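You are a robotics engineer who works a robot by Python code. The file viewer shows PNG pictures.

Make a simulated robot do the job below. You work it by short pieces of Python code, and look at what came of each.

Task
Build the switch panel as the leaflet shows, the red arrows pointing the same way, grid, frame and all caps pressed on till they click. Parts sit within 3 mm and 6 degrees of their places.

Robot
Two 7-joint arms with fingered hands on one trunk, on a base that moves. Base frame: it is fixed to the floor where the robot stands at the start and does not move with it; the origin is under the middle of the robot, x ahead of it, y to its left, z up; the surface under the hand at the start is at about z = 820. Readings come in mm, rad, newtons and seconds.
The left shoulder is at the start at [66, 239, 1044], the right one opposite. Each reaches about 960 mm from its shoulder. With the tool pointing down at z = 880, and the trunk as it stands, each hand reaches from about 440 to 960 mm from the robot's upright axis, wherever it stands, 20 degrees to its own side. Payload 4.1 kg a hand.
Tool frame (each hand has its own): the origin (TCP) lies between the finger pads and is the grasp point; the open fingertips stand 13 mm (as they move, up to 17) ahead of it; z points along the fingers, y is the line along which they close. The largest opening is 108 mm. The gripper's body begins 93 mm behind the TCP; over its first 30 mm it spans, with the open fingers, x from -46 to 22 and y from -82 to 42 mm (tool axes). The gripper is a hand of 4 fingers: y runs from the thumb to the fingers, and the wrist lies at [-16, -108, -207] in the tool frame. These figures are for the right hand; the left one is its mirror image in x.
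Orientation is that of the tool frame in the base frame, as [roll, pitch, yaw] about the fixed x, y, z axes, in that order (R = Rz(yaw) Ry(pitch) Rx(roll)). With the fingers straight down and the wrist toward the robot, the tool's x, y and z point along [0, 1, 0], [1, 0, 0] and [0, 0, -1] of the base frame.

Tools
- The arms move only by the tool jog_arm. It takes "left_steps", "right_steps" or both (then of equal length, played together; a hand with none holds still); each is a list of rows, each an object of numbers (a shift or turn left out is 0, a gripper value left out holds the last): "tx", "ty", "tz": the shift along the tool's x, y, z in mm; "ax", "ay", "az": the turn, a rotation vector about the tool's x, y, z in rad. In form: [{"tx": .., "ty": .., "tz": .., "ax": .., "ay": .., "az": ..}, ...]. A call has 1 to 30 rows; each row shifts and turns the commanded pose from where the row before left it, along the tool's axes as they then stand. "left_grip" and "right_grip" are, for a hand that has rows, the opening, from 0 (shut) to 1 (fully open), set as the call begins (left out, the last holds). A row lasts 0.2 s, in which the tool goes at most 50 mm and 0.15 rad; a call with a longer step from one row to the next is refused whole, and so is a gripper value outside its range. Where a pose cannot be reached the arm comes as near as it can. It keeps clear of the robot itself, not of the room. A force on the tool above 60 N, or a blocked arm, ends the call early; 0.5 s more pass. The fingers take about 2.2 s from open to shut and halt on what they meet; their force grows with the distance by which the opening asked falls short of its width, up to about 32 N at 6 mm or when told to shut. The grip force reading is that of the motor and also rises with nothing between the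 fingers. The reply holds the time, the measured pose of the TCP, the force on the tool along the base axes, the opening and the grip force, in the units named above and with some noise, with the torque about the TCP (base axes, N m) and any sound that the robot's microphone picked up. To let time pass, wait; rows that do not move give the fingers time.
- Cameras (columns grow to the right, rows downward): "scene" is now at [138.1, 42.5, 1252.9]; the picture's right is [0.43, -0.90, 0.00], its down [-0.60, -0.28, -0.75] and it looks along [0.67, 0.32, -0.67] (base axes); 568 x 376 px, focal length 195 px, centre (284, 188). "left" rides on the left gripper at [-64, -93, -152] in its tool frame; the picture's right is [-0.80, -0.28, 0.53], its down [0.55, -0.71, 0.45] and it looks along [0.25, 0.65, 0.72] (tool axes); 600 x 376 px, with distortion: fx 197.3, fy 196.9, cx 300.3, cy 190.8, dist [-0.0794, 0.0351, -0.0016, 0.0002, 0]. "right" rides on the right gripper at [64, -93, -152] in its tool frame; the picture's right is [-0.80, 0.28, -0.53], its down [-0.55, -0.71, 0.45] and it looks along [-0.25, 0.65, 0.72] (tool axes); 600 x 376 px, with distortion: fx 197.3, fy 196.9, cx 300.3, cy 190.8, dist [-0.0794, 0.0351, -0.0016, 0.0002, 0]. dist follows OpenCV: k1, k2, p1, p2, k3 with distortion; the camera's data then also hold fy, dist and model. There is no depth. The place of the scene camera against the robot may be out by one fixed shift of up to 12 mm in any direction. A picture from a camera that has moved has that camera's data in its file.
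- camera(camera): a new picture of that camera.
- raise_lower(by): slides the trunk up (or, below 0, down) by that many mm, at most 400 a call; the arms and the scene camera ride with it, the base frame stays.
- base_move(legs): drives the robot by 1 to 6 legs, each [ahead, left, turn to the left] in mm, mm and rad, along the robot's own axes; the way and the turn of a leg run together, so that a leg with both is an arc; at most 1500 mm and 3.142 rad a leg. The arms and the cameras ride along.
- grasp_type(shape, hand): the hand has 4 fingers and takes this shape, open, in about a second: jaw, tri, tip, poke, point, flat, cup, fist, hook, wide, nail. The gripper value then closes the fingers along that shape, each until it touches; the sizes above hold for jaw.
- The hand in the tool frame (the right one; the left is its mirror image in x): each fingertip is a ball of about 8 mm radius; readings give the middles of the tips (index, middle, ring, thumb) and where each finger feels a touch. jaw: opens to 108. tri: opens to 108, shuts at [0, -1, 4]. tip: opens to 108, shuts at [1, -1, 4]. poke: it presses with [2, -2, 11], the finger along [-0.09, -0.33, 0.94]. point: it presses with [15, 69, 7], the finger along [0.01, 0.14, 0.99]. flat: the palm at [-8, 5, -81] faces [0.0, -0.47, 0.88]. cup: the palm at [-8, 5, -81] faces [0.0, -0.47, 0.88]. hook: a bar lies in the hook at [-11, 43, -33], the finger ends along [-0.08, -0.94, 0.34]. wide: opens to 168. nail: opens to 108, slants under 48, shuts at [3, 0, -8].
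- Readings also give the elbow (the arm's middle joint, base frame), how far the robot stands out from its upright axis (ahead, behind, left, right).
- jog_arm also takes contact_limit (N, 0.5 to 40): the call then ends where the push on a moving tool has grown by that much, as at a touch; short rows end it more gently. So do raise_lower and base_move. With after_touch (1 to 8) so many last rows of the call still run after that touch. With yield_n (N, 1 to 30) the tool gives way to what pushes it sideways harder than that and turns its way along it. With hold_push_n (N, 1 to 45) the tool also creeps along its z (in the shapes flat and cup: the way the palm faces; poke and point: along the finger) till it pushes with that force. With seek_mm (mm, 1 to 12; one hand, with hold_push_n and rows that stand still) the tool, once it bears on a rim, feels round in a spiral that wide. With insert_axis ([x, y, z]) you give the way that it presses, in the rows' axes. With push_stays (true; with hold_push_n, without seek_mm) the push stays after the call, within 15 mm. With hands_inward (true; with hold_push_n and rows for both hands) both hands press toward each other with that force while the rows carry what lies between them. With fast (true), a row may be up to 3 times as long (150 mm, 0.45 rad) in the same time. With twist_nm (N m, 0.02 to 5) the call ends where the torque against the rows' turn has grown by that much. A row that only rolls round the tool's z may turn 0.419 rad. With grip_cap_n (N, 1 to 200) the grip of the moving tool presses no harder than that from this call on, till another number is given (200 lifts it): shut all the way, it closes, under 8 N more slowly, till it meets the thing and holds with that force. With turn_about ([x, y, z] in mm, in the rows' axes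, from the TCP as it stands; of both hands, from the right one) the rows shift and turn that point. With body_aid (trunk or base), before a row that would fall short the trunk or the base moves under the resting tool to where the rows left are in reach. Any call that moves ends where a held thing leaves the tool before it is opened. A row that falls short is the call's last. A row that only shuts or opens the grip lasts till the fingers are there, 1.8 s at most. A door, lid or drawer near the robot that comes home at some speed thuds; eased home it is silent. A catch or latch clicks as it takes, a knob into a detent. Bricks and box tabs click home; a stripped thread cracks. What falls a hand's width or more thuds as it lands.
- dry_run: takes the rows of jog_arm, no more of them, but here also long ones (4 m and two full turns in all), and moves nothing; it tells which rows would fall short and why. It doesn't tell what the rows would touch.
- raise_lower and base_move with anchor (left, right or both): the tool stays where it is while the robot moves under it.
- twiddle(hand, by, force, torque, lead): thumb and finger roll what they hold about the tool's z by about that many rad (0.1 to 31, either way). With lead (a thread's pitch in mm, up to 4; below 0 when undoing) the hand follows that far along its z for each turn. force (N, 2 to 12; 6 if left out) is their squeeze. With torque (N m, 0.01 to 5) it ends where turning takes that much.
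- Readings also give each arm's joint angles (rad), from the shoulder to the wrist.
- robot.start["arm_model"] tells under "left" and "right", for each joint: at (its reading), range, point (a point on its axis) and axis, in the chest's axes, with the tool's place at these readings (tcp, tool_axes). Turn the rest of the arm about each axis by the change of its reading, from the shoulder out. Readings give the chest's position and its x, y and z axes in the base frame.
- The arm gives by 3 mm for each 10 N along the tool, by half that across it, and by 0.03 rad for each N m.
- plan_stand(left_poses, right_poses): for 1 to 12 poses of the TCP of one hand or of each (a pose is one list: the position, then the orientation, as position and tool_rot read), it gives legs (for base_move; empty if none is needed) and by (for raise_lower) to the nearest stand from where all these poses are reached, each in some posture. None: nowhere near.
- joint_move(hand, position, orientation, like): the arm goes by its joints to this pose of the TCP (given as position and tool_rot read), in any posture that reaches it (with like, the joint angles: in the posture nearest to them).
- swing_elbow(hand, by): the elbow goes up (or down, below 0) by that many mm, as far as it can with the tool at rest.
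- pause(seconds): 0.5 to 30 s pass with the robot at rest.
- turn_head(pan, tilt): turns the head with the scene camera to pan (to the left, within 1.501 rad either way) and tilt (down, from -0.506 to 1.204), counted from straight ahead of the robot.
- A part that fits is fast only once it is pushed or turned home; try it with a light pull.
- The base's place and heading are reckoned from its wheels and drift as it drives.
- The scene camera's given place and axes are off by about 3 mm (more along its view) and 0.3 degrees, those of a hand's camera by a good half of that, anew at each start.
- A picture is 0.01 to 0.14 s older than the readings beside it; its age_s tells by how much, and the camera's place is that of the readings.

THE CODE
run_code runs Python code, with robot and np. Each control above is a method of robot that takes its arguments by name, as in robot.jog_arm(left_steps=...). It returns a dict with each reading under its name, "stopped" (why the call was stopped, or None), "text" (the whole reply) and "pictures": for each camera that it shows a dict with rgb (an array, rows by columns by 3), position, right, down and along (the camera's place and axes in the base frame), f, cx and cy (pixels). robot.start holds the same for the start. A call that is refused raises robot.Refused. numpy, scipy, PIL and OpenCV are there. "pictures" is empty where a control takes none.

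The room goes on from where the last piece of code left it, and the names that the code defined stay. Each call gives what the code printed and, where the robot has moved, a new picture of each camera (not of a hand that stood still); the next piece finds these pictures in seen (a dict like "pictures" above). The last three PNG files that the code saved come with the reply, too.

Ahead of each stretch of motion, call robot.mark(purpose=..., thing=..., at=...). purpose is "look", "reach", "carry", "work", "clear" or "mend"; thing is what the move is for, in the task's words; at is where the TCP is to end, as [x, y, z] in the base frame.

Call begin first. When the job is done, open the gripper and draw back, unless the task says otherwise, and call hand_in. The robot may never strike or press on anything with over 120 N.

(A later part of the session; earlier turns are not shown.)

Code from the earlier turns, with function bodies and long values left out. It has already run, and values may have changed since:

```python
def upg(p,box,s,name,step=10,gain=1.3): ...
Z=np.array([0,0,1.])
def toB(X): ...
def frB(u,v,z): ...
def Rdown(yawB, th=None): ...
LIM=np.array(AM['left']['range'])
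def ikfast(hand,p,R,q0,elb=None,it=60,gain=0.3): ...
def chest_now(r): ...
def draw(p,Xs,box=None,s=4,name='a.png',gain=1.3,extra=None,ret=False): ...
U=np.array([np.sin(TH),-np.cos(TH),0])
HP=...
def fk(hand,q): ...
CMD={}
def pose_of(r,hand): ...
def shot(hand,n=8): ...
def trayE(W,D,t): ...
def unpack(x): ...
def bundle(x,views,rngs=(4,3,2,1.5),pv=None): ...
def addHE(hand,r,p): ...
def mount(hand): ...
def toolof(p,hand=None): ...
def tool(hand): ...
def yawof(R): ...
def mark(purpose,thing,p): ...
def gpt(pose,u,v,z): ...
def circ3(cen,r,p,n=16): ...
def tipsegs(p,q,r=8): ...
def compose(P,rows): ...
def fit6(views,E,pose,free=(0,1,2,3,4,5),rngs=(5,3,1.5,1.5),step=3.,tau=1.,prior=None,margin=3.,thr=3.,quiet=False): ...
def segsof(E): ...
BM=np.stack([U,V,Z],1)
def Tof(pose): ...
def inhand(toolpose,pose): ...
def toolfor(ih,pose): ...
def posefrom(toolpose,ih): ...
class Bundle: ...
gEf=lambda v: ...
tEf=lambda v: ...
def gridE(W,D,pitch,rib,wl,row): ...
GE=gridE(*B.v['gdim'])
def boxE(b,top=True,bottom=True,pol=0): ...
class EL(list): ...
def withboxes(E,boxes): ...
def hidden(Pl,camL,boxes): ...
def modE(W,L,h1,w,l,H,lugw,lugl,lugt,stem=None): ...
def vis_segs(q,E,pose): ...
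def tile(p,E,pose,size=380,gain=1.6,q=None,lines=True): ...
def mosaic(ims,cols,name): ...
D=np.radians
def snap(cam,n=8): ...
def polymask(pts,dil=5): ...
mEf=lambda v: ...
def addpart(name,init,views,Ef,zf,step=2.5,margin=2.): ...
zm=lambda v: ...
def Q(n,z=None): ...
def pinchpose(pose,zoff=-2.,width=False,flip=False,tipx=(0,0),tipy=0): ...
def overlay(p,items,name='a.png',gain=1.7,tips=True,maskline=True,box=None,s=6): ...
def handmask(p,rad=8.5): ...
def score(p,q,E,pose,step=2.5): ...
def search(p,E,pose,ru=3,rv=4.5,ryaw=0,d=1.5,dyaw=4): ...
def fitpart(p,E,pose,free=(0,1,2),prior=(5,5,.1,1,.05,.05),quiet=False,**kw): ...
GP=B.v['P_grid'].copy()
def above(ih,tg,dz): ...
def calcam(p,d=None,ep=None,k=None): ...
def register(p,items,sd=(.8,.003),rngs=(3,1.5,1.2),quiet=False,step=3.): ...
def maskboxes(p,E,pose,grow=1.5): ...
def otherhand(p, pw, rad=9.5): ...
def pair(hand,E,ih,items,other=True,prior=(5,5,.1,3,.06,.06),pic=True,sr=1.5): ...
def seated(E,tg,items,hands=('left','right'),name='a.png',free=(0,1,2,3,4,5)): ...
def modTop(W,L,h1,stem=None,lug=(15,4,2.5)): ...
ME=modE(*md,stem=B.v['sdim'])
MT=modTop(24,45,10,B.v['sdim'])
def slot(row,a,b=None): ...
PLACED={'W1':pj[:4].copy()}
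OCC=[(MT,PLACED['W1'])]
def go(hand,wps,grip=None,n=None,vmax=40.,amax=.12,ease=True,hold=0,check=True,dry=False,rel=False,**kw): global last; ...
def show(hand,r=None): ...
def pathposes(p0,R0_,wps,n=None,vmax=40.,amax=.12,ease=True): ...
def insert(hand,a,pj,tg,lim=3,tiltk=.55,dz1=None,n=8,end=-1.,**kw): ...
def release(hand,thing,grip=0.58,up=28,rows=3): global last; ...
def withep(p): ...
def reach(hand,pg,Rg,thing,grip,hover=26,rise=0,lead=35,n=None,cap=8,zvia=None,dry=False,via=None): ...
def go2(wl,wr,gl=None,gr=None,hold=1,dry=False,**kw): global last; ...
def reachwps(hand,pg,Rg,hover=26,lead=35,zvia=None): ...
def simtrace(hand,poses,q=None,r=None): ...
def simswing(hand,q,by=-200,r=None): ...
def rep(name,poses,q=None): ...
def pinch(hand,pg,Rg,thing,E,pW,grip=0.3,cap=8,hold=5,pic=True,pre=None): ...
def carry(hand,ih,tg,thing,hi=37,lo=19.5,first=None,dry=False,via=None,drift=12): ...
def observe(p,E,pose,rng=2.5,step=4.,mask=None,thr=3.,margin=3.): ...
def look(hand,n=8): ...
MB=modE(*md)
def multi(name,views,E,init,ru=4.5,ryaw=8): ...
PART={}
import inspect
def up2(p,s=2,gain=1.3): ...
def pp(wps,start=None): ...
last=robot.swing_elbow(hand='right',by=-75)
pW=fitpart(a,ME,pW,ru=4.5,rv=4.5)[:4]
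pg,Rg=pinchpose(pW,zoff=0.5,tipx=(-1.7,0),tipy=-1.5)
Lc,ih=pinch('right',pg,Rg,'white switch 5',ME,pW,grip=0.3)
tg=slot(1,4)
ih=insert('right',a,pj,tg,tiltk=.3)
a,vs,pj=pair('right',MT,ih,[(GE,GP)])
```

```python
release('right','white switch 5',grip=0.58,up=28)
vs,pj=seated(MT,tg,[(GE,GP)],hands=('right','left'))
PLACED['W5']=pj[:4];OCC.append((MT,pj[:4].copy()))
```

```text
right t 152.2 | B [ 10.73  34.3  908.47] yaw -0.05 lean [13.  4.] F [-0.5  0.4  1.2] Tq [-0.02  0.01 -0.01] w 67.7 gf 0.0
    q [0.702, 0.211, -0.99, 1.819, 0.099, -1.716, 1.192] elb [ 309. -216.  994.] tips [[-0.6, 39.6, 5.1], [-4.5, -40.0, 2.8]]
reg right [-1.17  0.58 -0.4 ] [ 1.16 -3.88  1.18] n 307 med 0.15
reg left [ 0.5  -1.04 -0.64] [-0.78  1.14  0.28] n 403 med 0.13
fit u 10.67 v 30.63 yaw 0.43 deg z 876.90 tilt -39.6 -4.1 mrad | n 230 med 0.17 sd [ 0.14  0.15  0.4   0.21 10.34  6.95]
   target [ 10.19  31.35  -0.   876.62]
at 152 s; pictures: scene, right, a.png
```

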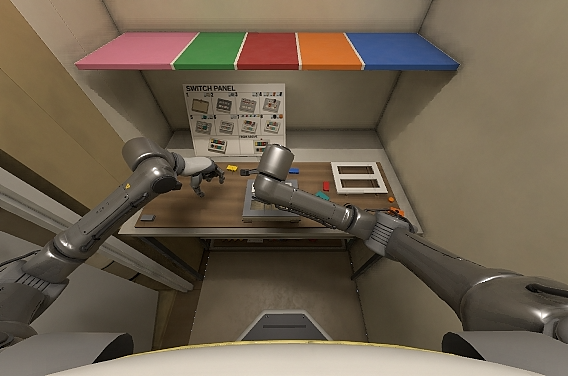

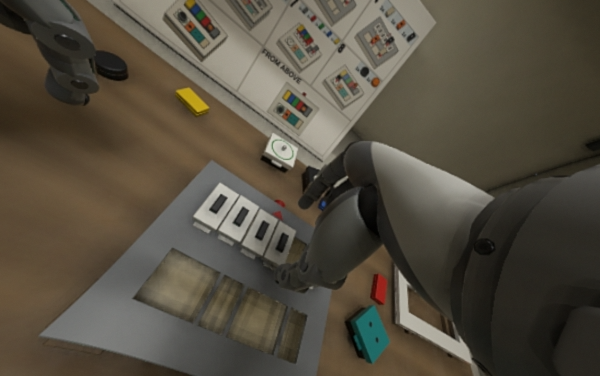

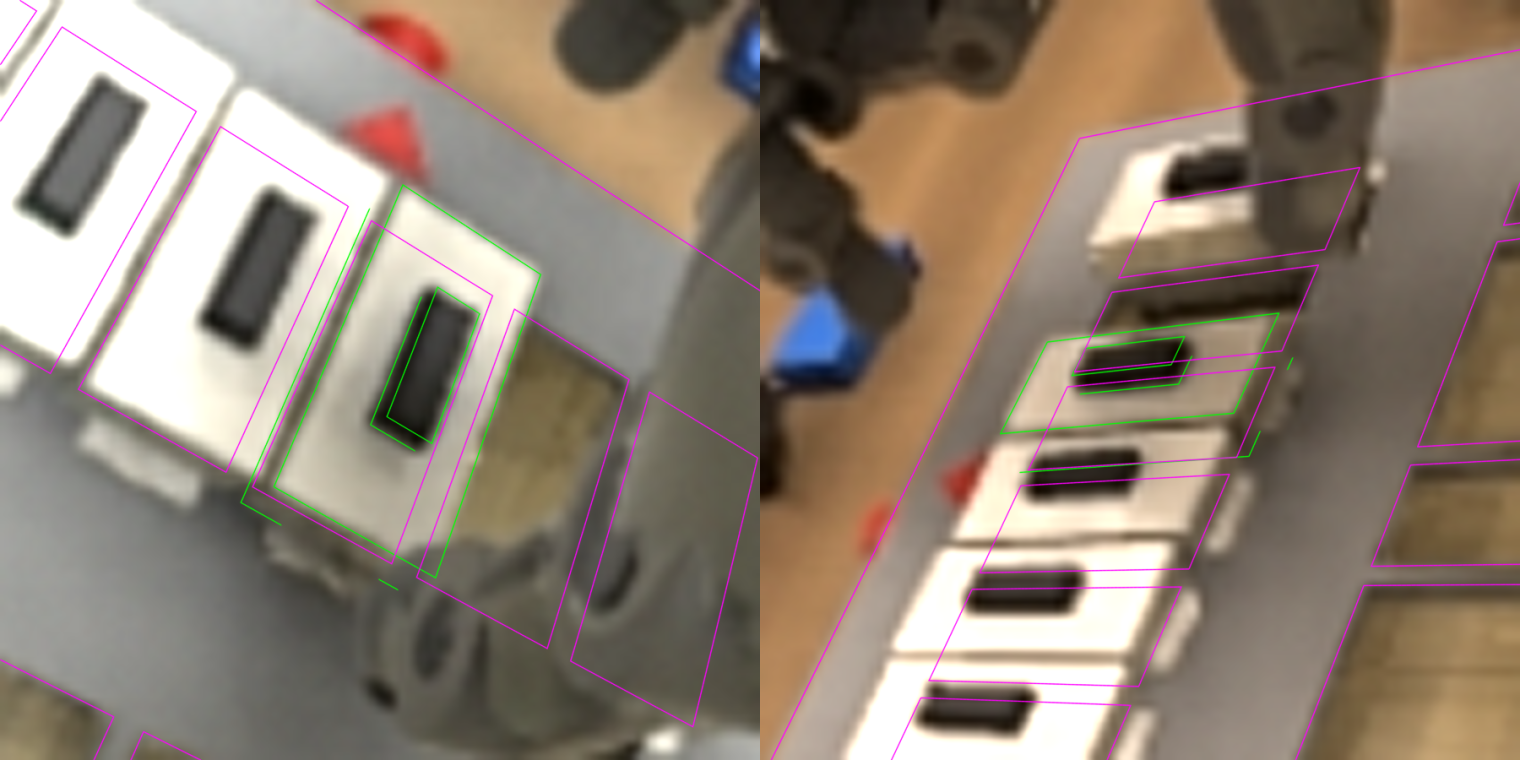

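```python
def nullto(hand,q,j,val,it=30):
    p,R,P,A=fk(hand,q)
    for i in range(it):
        if q[j]>=val-1e-3: break
        pp_,RR,P,A=fk(hand,q);J=np.vstack([np.cross(A,pp_-P).T,200*A.T]);n=np.linalg.svd(J)[2][-1]
        if abs(n[j])<.05: break
        st=np.clip((val-q[j])/n[j],-.05,.05);q,e,P=ikfast(hand,p,R,q+n*st,it=3)
    return q
def simtrace(hand,poses,q=None,r=None,q2min=.2):
    r=r or last; c,Rc=chest_now(r); q0=np.array(r[hand+'_joint angles']);q=q0 if q is None else q
    pm,Rm,_,_=fk(hand,q0); off=Rc.T@(pose_of(r,hand)[0]-c)-pm;E=[];em=0;lm=9
    for p,R in poses:
        q,e,P=ikfast(hand,Rc.T@(p-c)-off,Rc.T@R,q,it=8)
        if hand=='right' and q[1]<q2min: q=nullto(hand,q,1,q2min);P=fk(hand,q)[2]
        E.append(toB(c+Rc@P[3]));em=max(em,e);lm=min(lm,np.min(np.minimum(q-LIM[:,0],LIM[:,1]-q)))
    return q,np.array(E),em,lm
def P_(u,v,z,yaw): return (frB(u,v,z),Rdown(D(yaw)))
def chain(name,start,seq,q=None):
    print('==',name);cur=start;q=np.array(last['right_joint angles']) if q is None else q
    for s in seq:
        if isinstance(s,(int,float)):
            q,e=simswing('right',q,s);print('   swing',s,e.round(),q)
        else:
            q=rep('   to %s'%np.round(toB(s[-1][0])),pathposes(*cur,s),q);cur=s[-1][:2]
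    return q
st=CMD['right']
chain('black',st,[[P_(32,167,900,24)],[P_(32,167,858,24)],[P_(35,31,910,0)],[P_(35,31,878,0)]])
chain('beige length',st,[[P_(165,-20,935,0)],-200,[P_(277,-72,890,60)],[P_(277,-72,858,60)],[P_(200,-60,915,30),P_(60,-40,915,0)],[P_(60,-40,878,0)]])
chain('beige width',st,[[P_(277,-72,890,-30)],[P_(277,-72,858,-30)],[P_(60,-40,915,-90)]])
chain('beige width sw',st,[[P_(165,-20,935,-10)],-70,[P_(277,-72,890,-30)],[P_(277,-72,858,-30)],[P_(170,-56,915,30),P_(60,-40,915,90)]])
chain('orange width sw',st,[[P_(165,-20,935,-10)],-200,[P_(446,-62,890,-24)],[P_(446,-62,858,-24)],[P_(200,-56,915,20),P_(-15,-40,915,90)]]);None
```

```text
== black
   to [ 32. 167. 900.] max u 337.0 end [ 337. -161. 1059.] err 0.0 lim 0.37 [ 0.89  0.33 -0.93  1.45  0.51 -1.19  0.69]
   to [ 32. 167. 858.] max u 334.0 end [ 330. -171. 1044.] err 0.0 lim 0.70 [ 0.86  0.3  -0.95  1.38  0.47 -1.1   0.69]
   to [ 35.  31. 910.] max u 341.0 end [ 331. -224.  989.] err 0.0 lim 0.29 [ 0.67  0.26 -0.96  1.88  0.12 -1.71  1.17]
   to [ 35.  31. 878.] max u 335.0 end [ 335. -235.  980.] err 0.0 lim 0.37 [ 0.64  0.27 -0.99  1.83  0.09 -1.64  1.18]
== beige length
   to [165. -20. 935.] max u 443.0 end [ 443. -280.  985.] err 0.0 lim 0.23 [ 0.5   0.53 -0.83  2.25  0.19 -1.77  1.09]
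   swing -200 [ 260. -360.  909.] [ 0.27 -0.02 -0.43  2.15 -0.21 -1.81  0.41]
   to [277. -72. 890.] max u 518.0 end [ 518. -405.  976.] err 0.0 lim 0.19 [ 0.14  0.68 -0.26  2.25  1.   -1.44 -0.3 ]
   to [277. -72. 858.] max u 510.0 end [ 510. -416.  967.] err 0.0 lim 0.31 [ 0.11  0.65 -0.29  2.2   0.96 -1.38 -0.36]
   to [ 60. -40. 915.] max u 505.0 end [ 323. -293.  939.] err 0.0 lim 0.16 [ 0.46  0.2  -0.9   2.09 -0.07 -1.85  1.02]
   to [ 60. -40. 878.] max u 333.0 end [ 333. -310.  931.] err 0.0 lim 0.26 [ 0.41  0.22 -0.93  2.03 -0.1  -1.75  1.04]
== beige width
   to [277. -72. 890.] max u 477.0 end [ 477. -371.  958.] err 0.0 lim 0.09 [ 0.24  0.59 -0.76  2.3  -0.04 -1.91  1.38]
   to [277. -72. 858.] max u 478.0 end [ 478. -386.  954.] err 0.0 lim 0.18 [ 0.21  0.6  -0.79  2.23 -0.08 -1.82  1.4 ]
   to [ 60. -40. 915.] max u 466.0 end [ 124. -319.  963.] err 108.0 lim 0.00 [ 0.47 -0.37 -0.3   1.4  -1.04 -2.01  1.71]
== beige width sw
   to [165. -20. 935.] max u 420.0 end [ 420. -278.  975.] err 0.0 lim 0.12 [ 0.5   0.47 -0.84  2.21  0.1  -1.89  1.2 ]
   swing -70 [ 254. -357.  910.] [ 0.28 -0.03 -0.47  2.12 -0.33 -1.85  0.56]
   to [277. -72. 890.] max u 370.0 end [ 370. -417.  903.] err 0.0 lim 0.11 [ 0.11  0.27 -0.51  2.24 -0.3  -1.87  0.96]
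   to [277. -72. 858.] max u 373.0 end [ 373. -436.  900.] err 0.0 lim 0.23 [ 0.06  0.27 -0.52  2.18 -0.31 -1.77  0.99]
   to [ 60. -40. 915.] max u 446.0 end [ 421. -233. 1010.] err 0.0 lim 0.19 [ 0.63  0.49 -0.71  2.02  1.14 -1.42 -0.38]
== orange width sw
   to [165. -20. 935.] max u 420.0 end [ 420. -278.  975.] err 0.0 lim 0.12 [ 0.5   0.47 -0.84  2.21  0.1  -1.89  1.2 ]
   swing -200 [ 254. -357.  910.] [ 0.28 -0.03 -0.47  2.12 -0.33 -1.85  0.56]
   to [446. -62. 890.] max u 468.0 end [ 468. -462.  934.] err 0.0 lim 0.12 [-0.01  0.5  -0.1   2.23  0.11 -1.61  0.71]
   to [446. -62. 858.] max u 460.0 end [ 460. -477.  929.] err 0.0 lim 0.35 [-0.05  0.48 -0.12  2.17  0.08 -1.52  0.71]
   to [-15. -40. 915.] max u 460.0 end [ 353. -217.  999.] err 0.0 lim 0.18 [ 0.68  0.31 -0.76  1.93  1.02 -1.45 -0.32]
at 152 s; pictures: none, as the robot has not moved
```

```python
pW=PART['beige'].copy()
pg,Rg=pinchpose(pW,zoff=-0.8,width=True,flip=True,tipx=(-0.8,0),tipy=-2);print(toB(pg),np.degrees(yawof(Rg)),last['right_fingertips'])
assert abs(np.degrees(yawof(Rg))+30)<3
p0,R0_=CMD['right']
mark('reach','beige module',pg)
go('right',[(p0+[0,0,10]+15*U,R0_,25),P_(175,-28,922,-18)],grip=0.38)
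last=robot.swing_elbow(hand='right',by=-60);show('right')
q=rep('then',pathposes(*CMD['right'],reachwps('right',pg,Rg)))
```

```text
[277.48 -70.   856.7 ] -29.690409070853597 [[-0.6, 39.6, 5.1], [-8.8, -4.2, -51.7], [-26.7, -8.0, -59.8], [-4.5, -40.0, 2.8]]
right sim: err 0.0 limit margin 0.06 q [ 0.46  0.44 -0.85  2.2   0.02 -1.95  1.29] elbow [ 412. -290.  964.] hand[R,L,shelf,table,leaf] [292. 469. 193.  39. 168.] elb [128. 858. 445. 156. 496.] rows 6
right t 153.9 | B [173.43 -28.33 921.87] yaw -18.00 lean [1. 1.] F [ 0.1 -0.1  0.9] Tq [-0.02 -0.    0.02] w 39.8 gf 0.0
    q [0.463, 0.435, -0.85, 2.196, 0.012, -1.946, 1.288] elb [ 411. -288.  963.] tips [[-0.1, 27.5, 5.2], [-1.4, -28.9, 3.4]]
    meas-cmd [-1.57 -0.33 -0.13] [-1. -0.  0.]
right t 155.1 | B [173.71 -27.17 920.87] yaw -17.89 lean [-1. -3.] F [ 0.8 -0.6 -0.2] Tq [-0.01  0.03  0.  ] w 39.8 gf 0.0
    q [0.274, 0.068, -0.559, 2.112, -0.332, -1.883, 0.792] elb [ 285. -357.  910.] tips [[-0.1, 27.5, 5.2], [-1.4, -28.9, 3.4]]
then max u 382.0 end [ 382. -418.  907.] err 0.0 lim 0.06 [ 0.11  0.3  -0.53  2.23 -0.27 -1.85  1.  ]
at 155 s; pictures: scene, right
```

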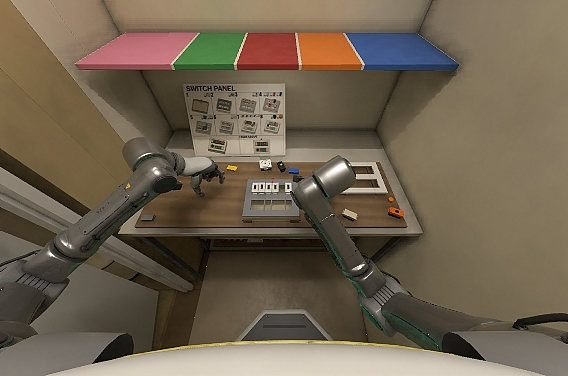

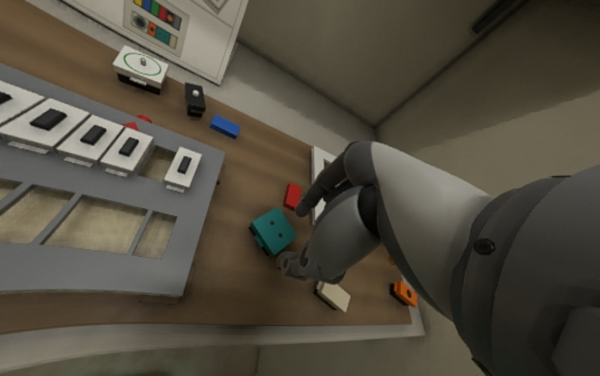

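```python
Rm3=look('right')
reach('right',pg,Rg,'beige module',0.38,zvia=44,lead=28)
a=look('right');pW=fitpart(a,MB,pW,ru=4.5,rv=4.5)[:4];overlay(a,[(MB,pW)]);Rbh=a
```

```text
right sim: err 0.0 limit margin 0.11 q [ 0.08  0.17 -0.44  2.21 -0.36 -1.82  0.85] elbow [ 337. -430.  896.] hand[R,L,shelf,table,leaf] [180. 612. 234.   6. 226.] elb [203. 856. 621. 246. 586.] rows 7
right t 156.8 | B [277.86 -68.91 881.75] yaw -29.55 lean [4. 1.] F [-0.2 -0.6  0.5] Tq [ 0.01  0.01 -0.02] w 39.8 gf 0.0
    q [0.086, 0.223, -0.471, 2.211, -0.325, -1.82, 0.908] elb [ 355. -425.  898.] tips [[-0.1, 27.5, 5.2], [-1.4, -28.9, 3.4]]
    meas-cmd [ 0.38  1.09 -0.95] [-3. -2. -2.]
fit u 275.02 v -72.40 yaw 60.38 deg z 857.50 tilt 0.0 0.0 mrad | n 121 med 0.16 sd [0.1  0.09 0.4  0.   0.   0.  ]
at 157 s; pictures: scene, right, a.png
```

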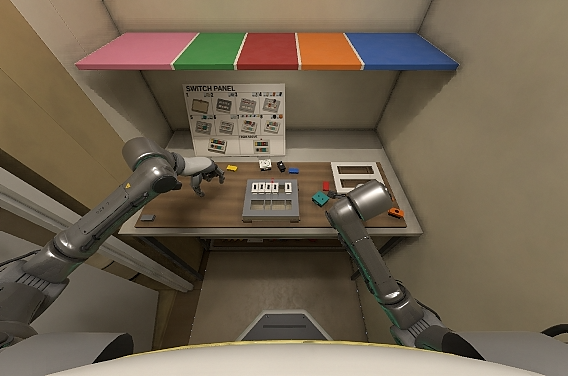

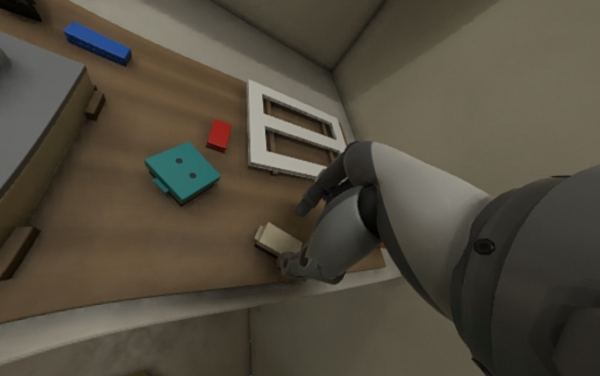

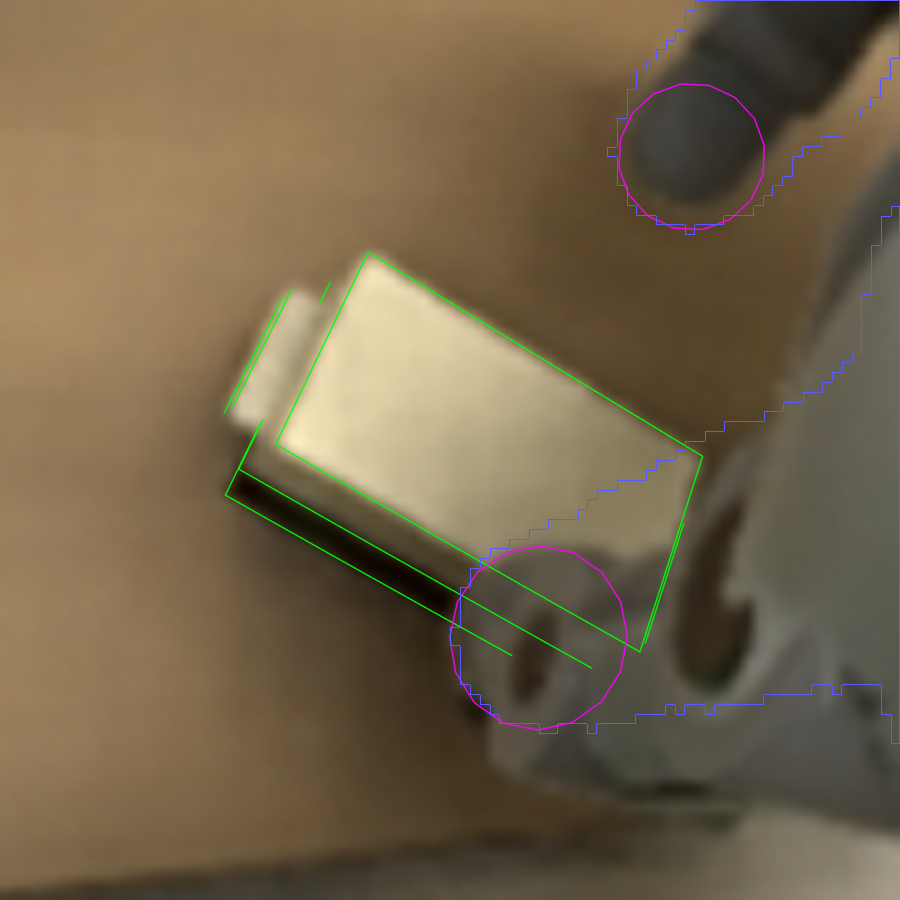

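```python
pg,Rg=pinchpose(pW,zoff=0.3,width=True,flip=True,tipx=(-0.8,0),tipy=-2)
Lc,ih=pinch('right',pg,Rg,'beige module',MB,pW,grip=0.1)
tg=slot(-1,6);tg[2]+=np.pi;print(tg,np.degrees(yawof(above(ih,tg,0)[1])))
poses=carry('right',ih,tg,'beige module',first=50,drift=2,dry=True);q,E,em,lm=simtrace('right',poses);print(E.round(),q,em,lm)
print(np.array([np.r_[toB(p),np.degrees(yawof(R))] for p,R in poses]).round())
```

```text
right t 158.2 | B [274.5  -71.16 857.07] yaw -29.59 lean [-4. -1.] F [ 0.1 -0.1 -0.5] Tq [-0.01 -0.01  0.01] w 39.8 gf 0.1
    q [0.047, 0.22, -0.482, 2.168, -0.335, -1.745, 0.93] elb [ 353. -442.  897.] tips [[-0.1, 27.5, 5.2], [-1.4, -28.9, 3.4]]
    meas-cmd [-0.57 -0.32 -0.93] [ 0.  2. -2.]
right t 160.3 | B [274.6  -71.1  857.15] yaw -29.61 lean [-4. -0.] F [ 1.4 -0.5 -0.4] Tq [-0.03 -0.04  0.01] w 19.1 gf 7.9
    q [0.045, 0.22, -0.482, 2.168, -0.335, -1.745, 0.932] elb [ 353. -442.  897.] tips [[1.4, 16.0, 4.9], [-1.2, -19.0, 3.2]]
   >> right_mean force: [-0.13, 0.07, -0.04]
   >> right_touch: [[-0.2, 10.8, 3.6], -, -, [-0.7, -12.0, 3.8]]
    meas-cmd [-0.18 -0.1  -0.38] [ 0.  1. -1.]
fit u 275.47 v -71.65 yaw 59.89 deg z 857.50 tilt 0.0 0.0 mrad | n 85 med 0.32 sd [0.12 0.15 0.59 0.   0.   0.  ]
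in hand [-1.03 -0.05 -0.35]
[ 60.17 -40.67   3.14 876.62] 90.47242842040082
right sim: err 0.0 limit margin 0.10 q [ 0.57  0.41 -0.66  1.99  1.08 -1.48 -0.45] elbow [ 400. -252.  988.] hand[R,L,shelf,table,leaf] [182. 522. 235.   0. 229.] elb [107. 913. 471. 174. 522.] rows 28
[[ 352. -441.  898.]
 [ 351. -435.  898.]
 [ 348. -424.  899.]
 [ 346. -410.  902.]
 [ 354. -410.  903.]
 [ 362. -410.  905.]
 [ 370. -408.  907.]
 [ 378. -405.  909.]
 [ 387. -400.  913.]
 [ 395. -395.  916.]
 [ 402. -388.  920.]
 [ 410. -380.  925.]
 [ 416. -371.  931.]
 [ 422. -361.  936.]
 [ 427. -349.  943.]
 [ 430. -337.  949.]
 [ 432. -324.  957.]
 [ 433. -310.  964.]
 [ 432. -295.  972.]
 [ 429. -281.  980.]
 [ 425. -266.  988.]
 [ 417. -252.  995.]
 [ 402. -246.  993.]
 [ 400. -248.  991.]
 [ 400. -250.  989.]
 [ 400. -251.  988.]
 [ 400. -252.  988.]
 [ 400. -252.  988.]] [ 0.57  0.41 -0.66  1.99  1.08 -1.48 -0.45] 1.262430610868592e-05 0.09877613650971795
[[275. -71. 861. -30.]
 [274. -71. 871. -30.]
 [274. -71. 887. -30.]
 [272. -71. 907. -29.]
 [262. -69. 908. -23.]
 [251. -68. 908. -16.]
 [241. -66. 909.  -9.]
 [230. -65. 910.  -2.]
 [220. -64. 910.   4.]
 [209. -62. 911.  11.]
 [199. -61. 911.  18.]
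 [188. -59. 912.  24.]
 [178. -58. 912.  31.]
 [167. -56. 913.  38.]
 [157. -55. 913.  45.]
 [146. -53. 914.  51.]
 [136. -52. 915.  58.]
 [125. -51. 915.  65.]
 [115. -49. 916.  71.]
 [104. -48. 916.  78.]
 [ 94. -46. 917.  85.]
 [ 82. -45. 917.  90.]
 [ 63. -42. 914.  90.]
 [ 60. -42. 907.  90.]
 [ 60. -42. 901.  90.]
 [ 60. -42. 897.  90.]
 [ 60. -42. 896.  90.]
 [ 60. -42. 896.  90.]]
at 160 s; pictures: scene, right, a.png
```

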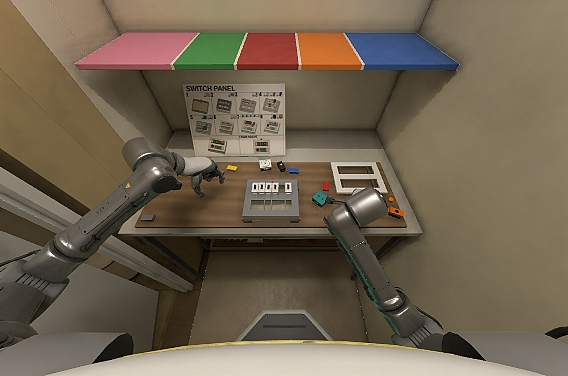

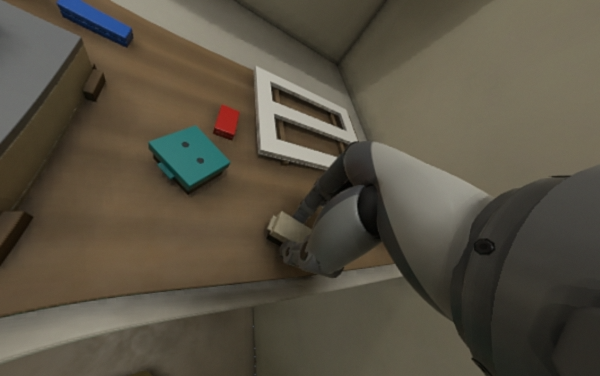

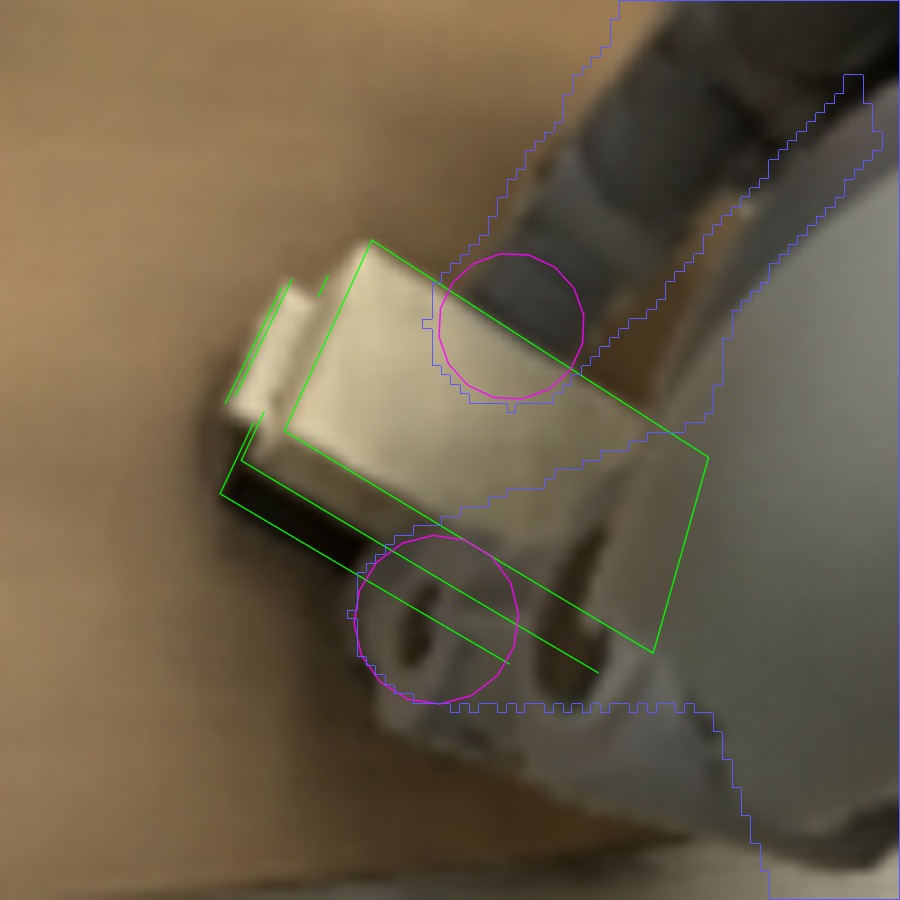

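```python
carry('right',ih,tg,'beige module',first=50,drift=2)
a,vs,pj=pair('right',MB,ih,[(GE,GP)],sr=3);print(tg)
```

```text
right sim: err 0.0 limit margin 0.10 q [ 0.57  0.41 -0.66  1.99  1.08 -1.48 -0.45] elbow [ 400. -252.  988.] hand[R,L,shelf,table,leaf] [182. 522. 235.   0. 229.] elb [107. 913. 471. 174. 522.] rows 28
right t 166.4 | B [ 62.15 -41.8  895.66] yaw 90.58 lean [ 2. -3.] F [-0.1  0.  -0.1] Tq [-0.02  0.02  0.  ] w 18.4 gf 8.8
    q [0.569, 0.424, -0.66, 1.998, 1.086, -1.478, -0.449] elb [ 403. -253.  988.] tips [[0.1, 16.1, 3.9], [-1.2, -19.0, 3.2]]
   >> right_touch: [[-0.4, 10.8, 4.6], -, -, [-0.7, -12.7, 2.5]]
    meas-cmd [ 2.03 -0.11 -0.11] [-0. -1. -2.]
reg right [ 0.39 -1.29  0.03] [1.86 2.01 0.31] n 220 med 0.10
reg left [ 0.42 -1.08 -0.49] [-0.81  1.87 -0.03] n 372 med 0.13
fit u 61.74 v -41.31 yaw -179.49 deg z 898.12 tilt -27.4 7.7 mrad | n 212 med 0.21 sd [ 0.15  0.08  0.46  0.13 11.67  6.96]
[ 60.17 -40.67   3.14 876.62]
at 166 s; pictures: scene, right, a.png
```

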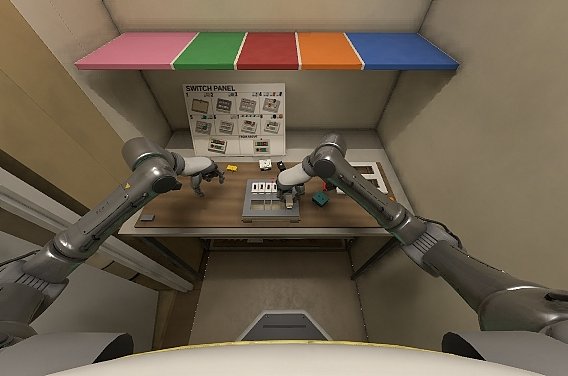

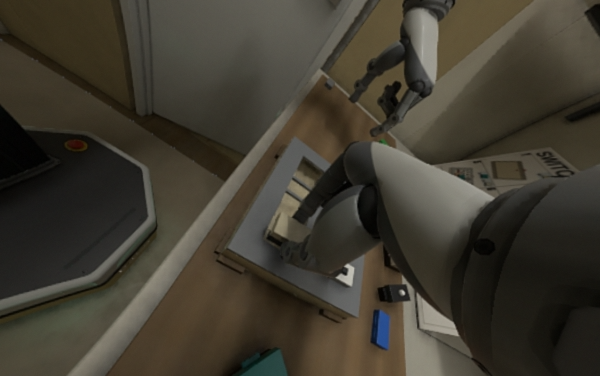

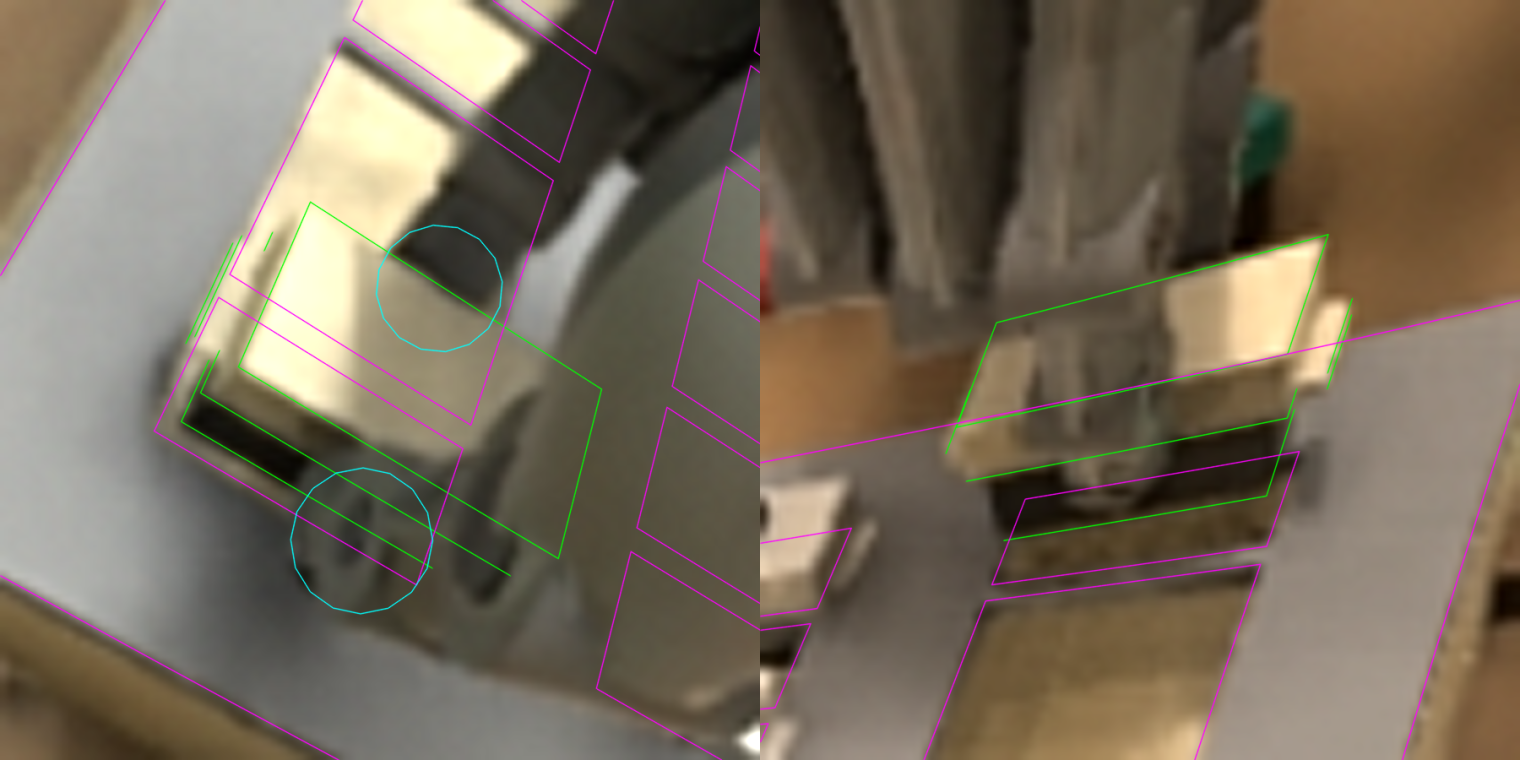

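```python
MBT=modTop(24,45,10)
ih=insert('right',a,pj,tg,tiltk=.3,end=2.)
a,vs,pj=pair('right',MB,ih,[(GE,GP)]);print(tg)
```

```text
right t 168.9 | B [ 57.42 -40.97 879.94] yaw 90.08 lean [-7.  6.] F [0.4 1.  0. ] Tq [-0.02  0.06  0.02] w 18.3 gf 8.1
    q [0.546, 0.419, -0.677, 1.977, 1.056, -1.44, -0.471] elb [ 405. -261.  985.] tips [[0.1, 16.1, 3.9], [-1.2, -19.0, 3.2]]
   >> right_touch: [[0.5, 11.8, 4.1], -, -, [-1.4, -12.6, 2.4]]
   >> stopped in row 9 (right hand): the force on the tool changed by as much as was asked; the commanded pose now lies on the row's line, as far along as the tool got
reg right [-0.7   0.23 -1.02] [-0.38 -0.84  1.2 ] n 225 med 0.11
reg left [ 0.34 -1.11 -0.54] [-1.18  1.86 -0.01] n 350 med 0.13
fit u 57.50 v -41.51 yaw -179.68 deg z 882.96 tilt 1.2 -2.7 mrad | n 176 med 0.20 sd [ 0.15  0.09  0.56  0.14 13.26  9.24]
[ 60.17 -40.67   3.14 876.62]
at 169 s; pictures: scene, right, a.png
```

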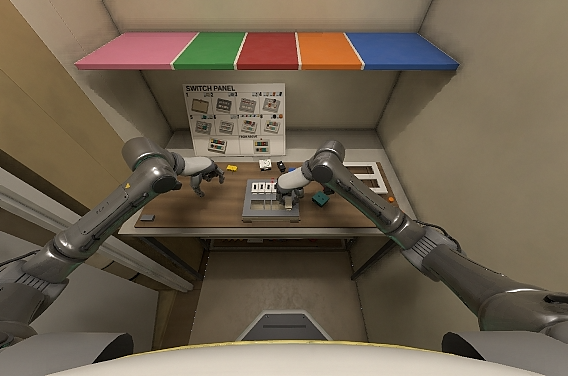

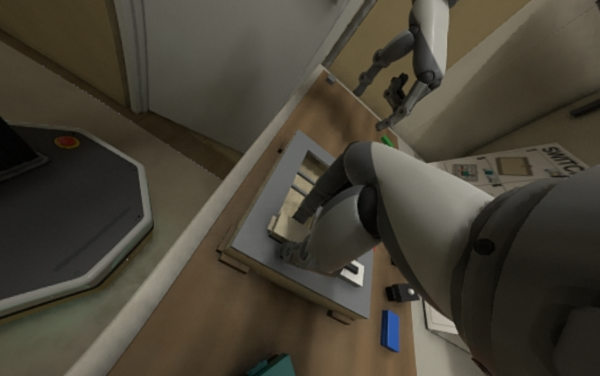

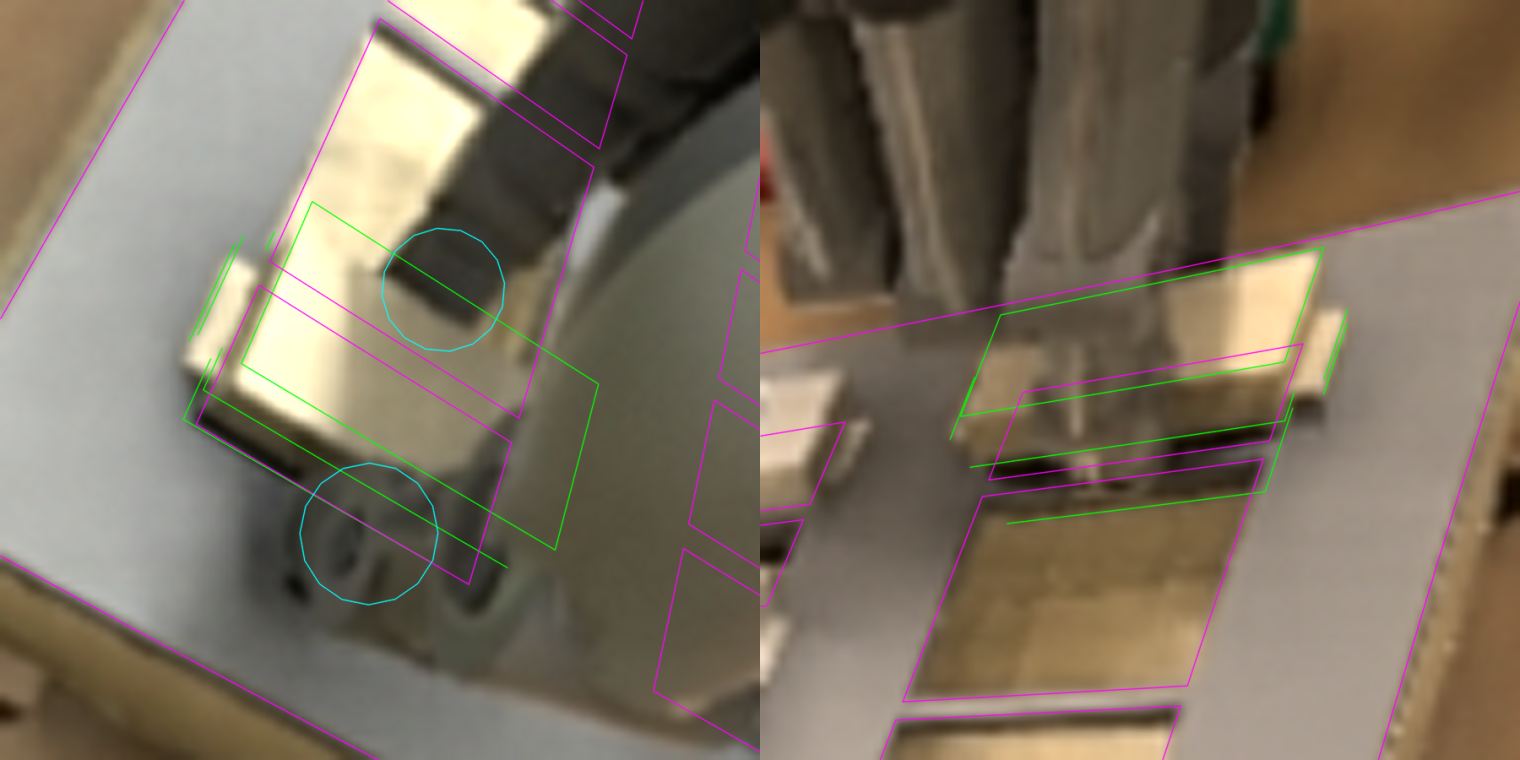

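```python
release('right','beige module',grip=0.38,up=30)
vs,pj=seated(MBT,tg,[(GE,GP)],hands=('right','left'))
```

```text
right t 171.3 | B [ 58.68 -42.29 910.73] yaw 90.12 lean [-9.  6.] F [ 0.2 -0.1  0.5] Tq [ 0.01  0.01 -0.02] w 40.9 gf 0.1
    q [0.578, 0.429, -0.654, 2.026, 1.087, -1.484, -0.419] elb [ 407. -249.  991.] tips [[0.0, 29.2, 4.6], [-2.2, -28.7, 2.8]]
reg right [-0.65 -0.36  0.69] [-1.41 -1.7  -0.04] n 229 med 0.12
reg left [ 0.38 -1.16 -0.6 ] [-1.37  1.58  0.19] n 359 med 0.12
fit u 59.84 v -40.49 yaw 179.52 deg z 876.56 tilt -6.5 7.9 mrad | n 190 med 0.16 sd [0.09 0.1  0.39 0.12 9.98 7.71]
   target [ 60.17 -40.67   3.14 876.62]
at 171 s; pictures: scene, right, a.png
```

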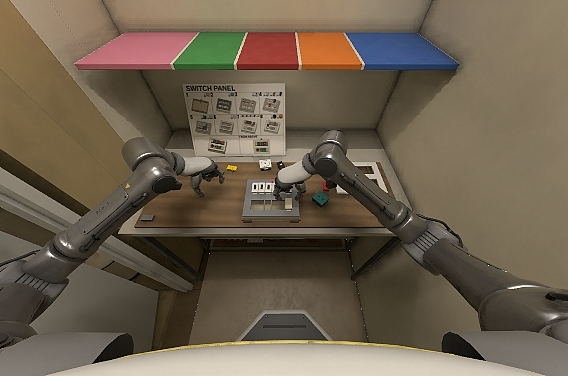

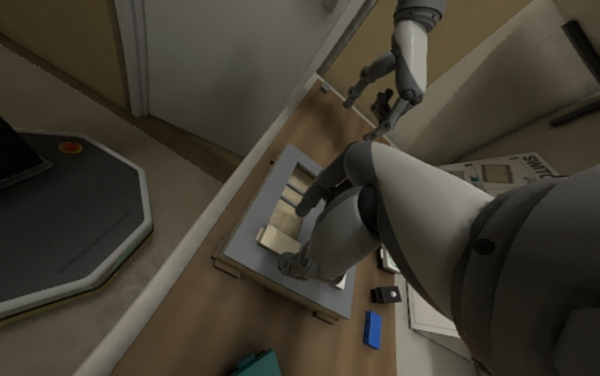

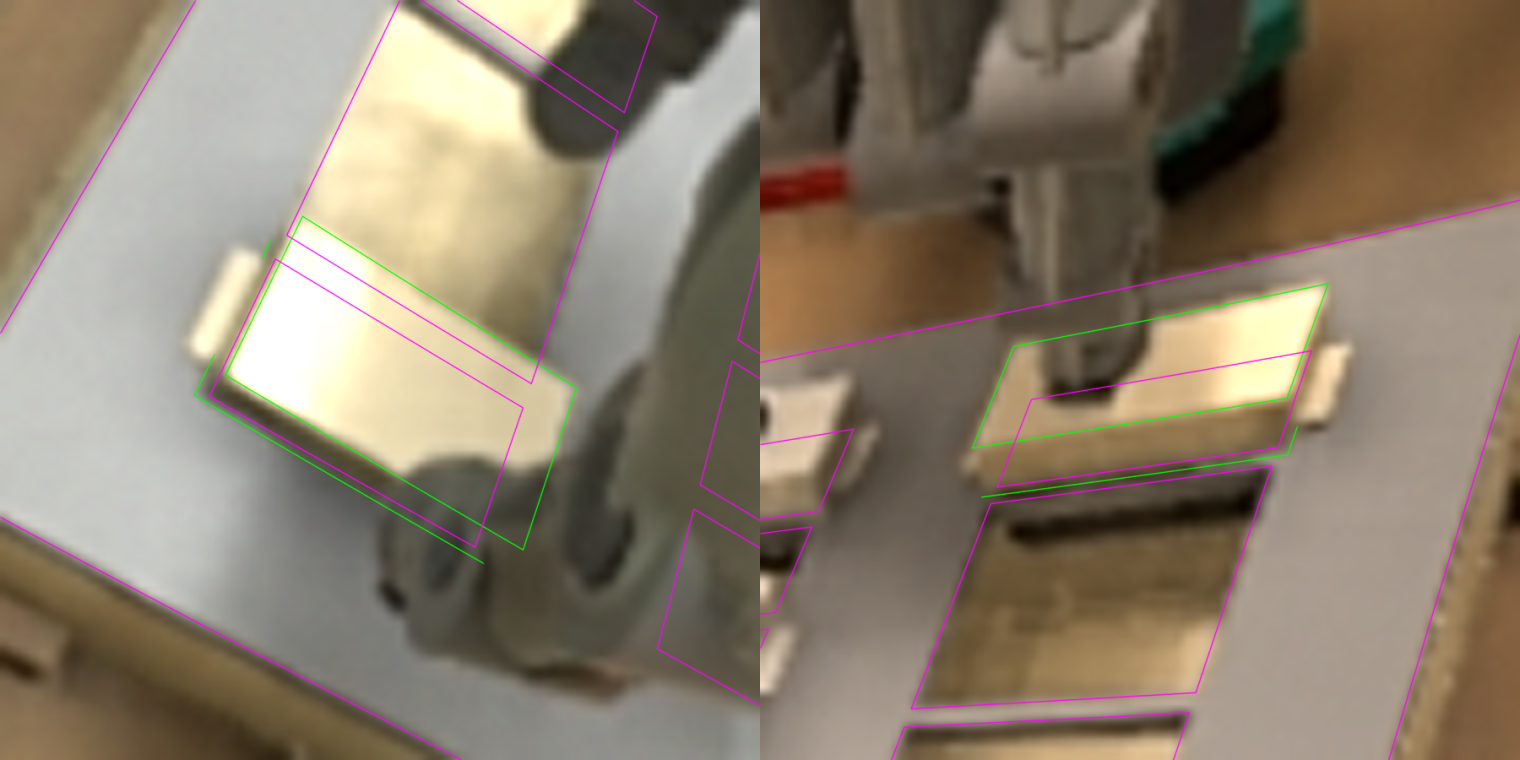

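```python
PLACED['beige']=pj[:4];OCC.append((MBT,pj[:4].copy()))
print(HP)
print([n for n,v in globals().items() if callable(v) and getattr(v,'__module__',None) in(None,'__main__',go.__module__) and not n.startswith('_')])
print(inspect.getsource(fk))
Sn=shot('scene',4)
c,Rc=chest_now(last);q=np.array(last['right_joint angles']);p,R,P,A=fk('right',q)
for i in range(7): print(i,toB(c+Rc@P[i]).round(),(BM.T@Rc@A[i]).round(2), (R.T@(P[i]-p)).round(), (R.T@A[i]).round(2))
upg(Sn,(260,110,420,240),7,'a.png')
```

```text
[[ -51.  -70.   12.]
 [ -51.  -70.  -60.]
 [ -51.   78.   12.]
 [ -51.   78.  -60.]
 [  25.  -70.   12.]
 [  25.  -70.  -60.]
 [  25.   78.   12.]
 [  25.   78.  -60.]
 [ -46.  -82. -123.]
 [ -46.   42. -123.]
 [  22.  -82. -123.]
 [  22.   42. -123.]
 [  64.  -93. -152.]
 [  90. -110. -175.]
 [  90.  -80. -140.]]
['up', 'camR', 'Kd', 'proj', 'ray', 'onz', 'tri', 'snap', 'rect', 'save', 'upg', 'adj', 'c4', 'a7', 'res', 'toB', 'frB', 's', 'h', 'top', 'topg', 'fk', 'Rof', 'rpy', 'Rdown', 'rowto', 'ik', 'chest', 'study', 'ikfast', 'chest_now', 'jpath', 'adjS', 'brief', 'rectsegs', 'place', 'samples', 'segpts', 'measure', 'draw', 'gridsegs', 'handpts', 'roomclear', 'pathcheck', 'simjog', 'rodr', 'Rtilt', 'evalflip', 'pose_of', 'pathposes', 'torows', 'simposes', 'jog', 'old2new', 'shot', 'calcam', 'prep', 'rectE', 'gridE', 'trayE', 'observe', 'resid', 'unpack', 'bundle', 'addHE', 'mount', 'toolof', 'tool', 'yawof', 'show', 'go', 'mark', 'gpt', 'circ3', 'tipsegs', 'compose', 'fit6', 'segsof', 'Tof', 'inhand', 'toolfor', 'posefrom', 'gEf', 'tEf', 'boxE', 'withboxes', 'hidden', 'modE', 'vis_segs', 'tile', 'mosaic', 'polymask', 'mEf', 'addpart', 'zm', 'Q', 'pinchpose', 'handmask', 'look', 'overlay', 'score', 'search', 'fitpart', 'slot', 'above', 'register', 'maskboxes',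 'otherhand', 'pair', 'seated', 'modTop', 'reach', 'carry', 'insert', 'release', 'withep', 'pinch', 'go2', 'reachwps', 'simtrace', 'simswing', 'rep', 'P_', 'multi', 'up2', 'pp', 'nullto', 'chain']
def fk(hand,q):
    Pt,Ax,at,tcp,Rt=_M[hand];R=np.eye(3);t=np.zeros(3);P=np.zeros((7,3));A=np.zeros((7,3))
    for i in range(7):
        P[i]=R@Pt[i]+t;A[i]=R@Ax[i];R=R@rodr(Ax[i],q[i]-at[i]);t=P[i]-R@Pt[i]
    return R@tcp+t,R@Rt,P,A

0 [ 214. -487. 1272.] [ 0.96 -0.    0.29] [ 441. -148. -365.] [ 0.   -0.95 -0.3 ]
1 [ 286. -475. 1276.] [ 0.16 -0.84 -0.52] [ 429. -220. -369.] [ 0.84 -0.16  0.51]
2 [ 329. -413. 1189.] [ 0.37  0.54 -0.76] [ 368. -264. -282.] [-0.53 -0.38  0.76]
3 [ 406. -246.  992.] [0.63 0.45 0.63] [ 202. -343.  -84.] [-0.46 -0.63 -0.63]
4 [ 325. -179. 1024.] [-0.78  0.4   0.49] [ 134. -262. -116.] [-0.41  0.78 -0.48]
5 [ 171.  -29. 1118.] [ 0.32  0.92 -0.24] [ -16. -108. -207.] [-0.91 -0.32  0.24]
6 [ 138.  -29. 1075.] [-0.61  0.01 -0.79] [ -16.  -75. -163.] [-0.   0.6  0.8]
at 171 s; pictures: a.png
```

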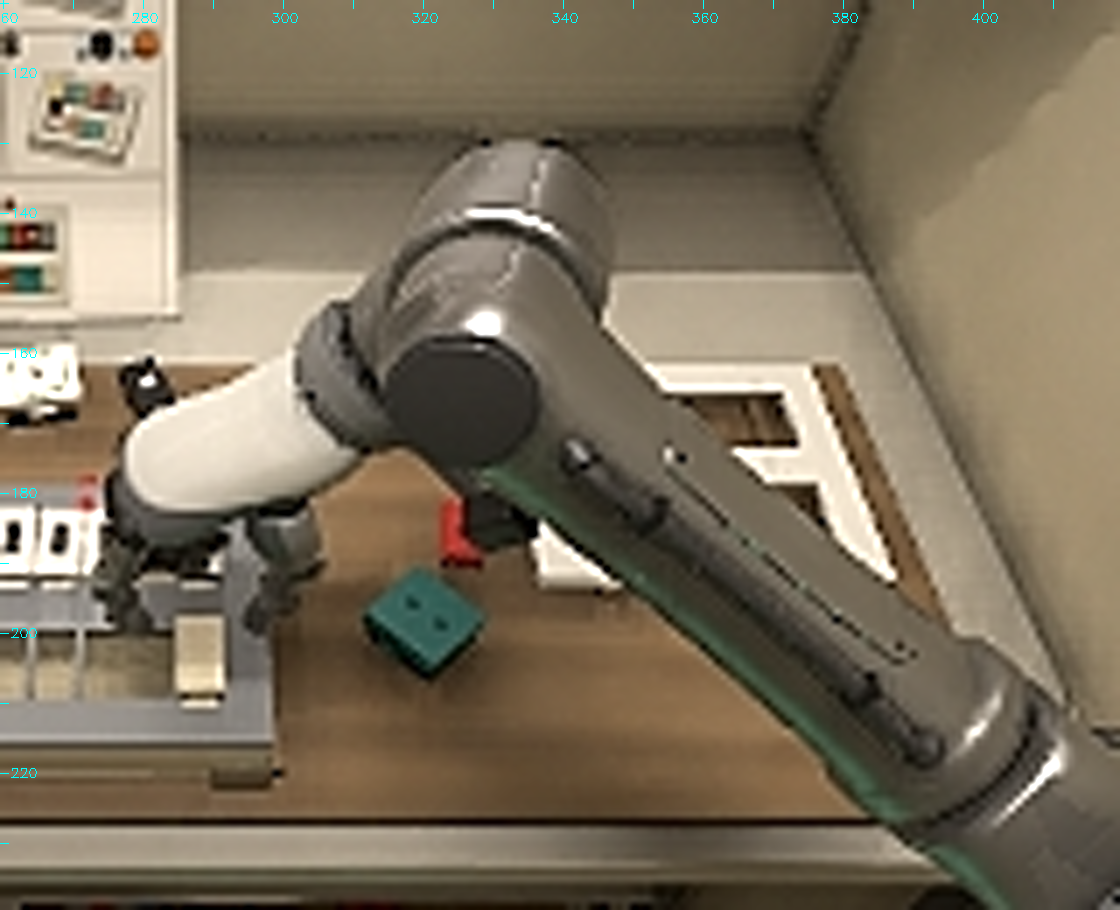

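```python
def ring(cen,ax,r,n=24):
    a=np.cross(ax,[0,0,1.]);a/=np.linalg.norm(a);b=np.cross(ax,a);t=np.linspace(0,2*np.pi,n+1)
    Pp=cen+r*(np.cos(t)[:,None]*a+np.sin(t)[:,None]*b);return np.stack([Pp[:-1],Pp[1:]],1)
pm,Rm=tool('right');W6=pm+Rm@np.array([-16,-108,-207.]);A6=Rc@A[5]
def scenecal(p):
    return p
draw(Sn,[ring(W6+45*A6,A6,38),ring(W6-30*A6,A6,38),ring(W6-90*A6,A6,28),tipsegs('right') if False else ring(pm,Z*1.+[1e-3,0,0],10)],box=(260,110,420,240),s=7)
```

```text
at 171 s; pictures: a.png
```

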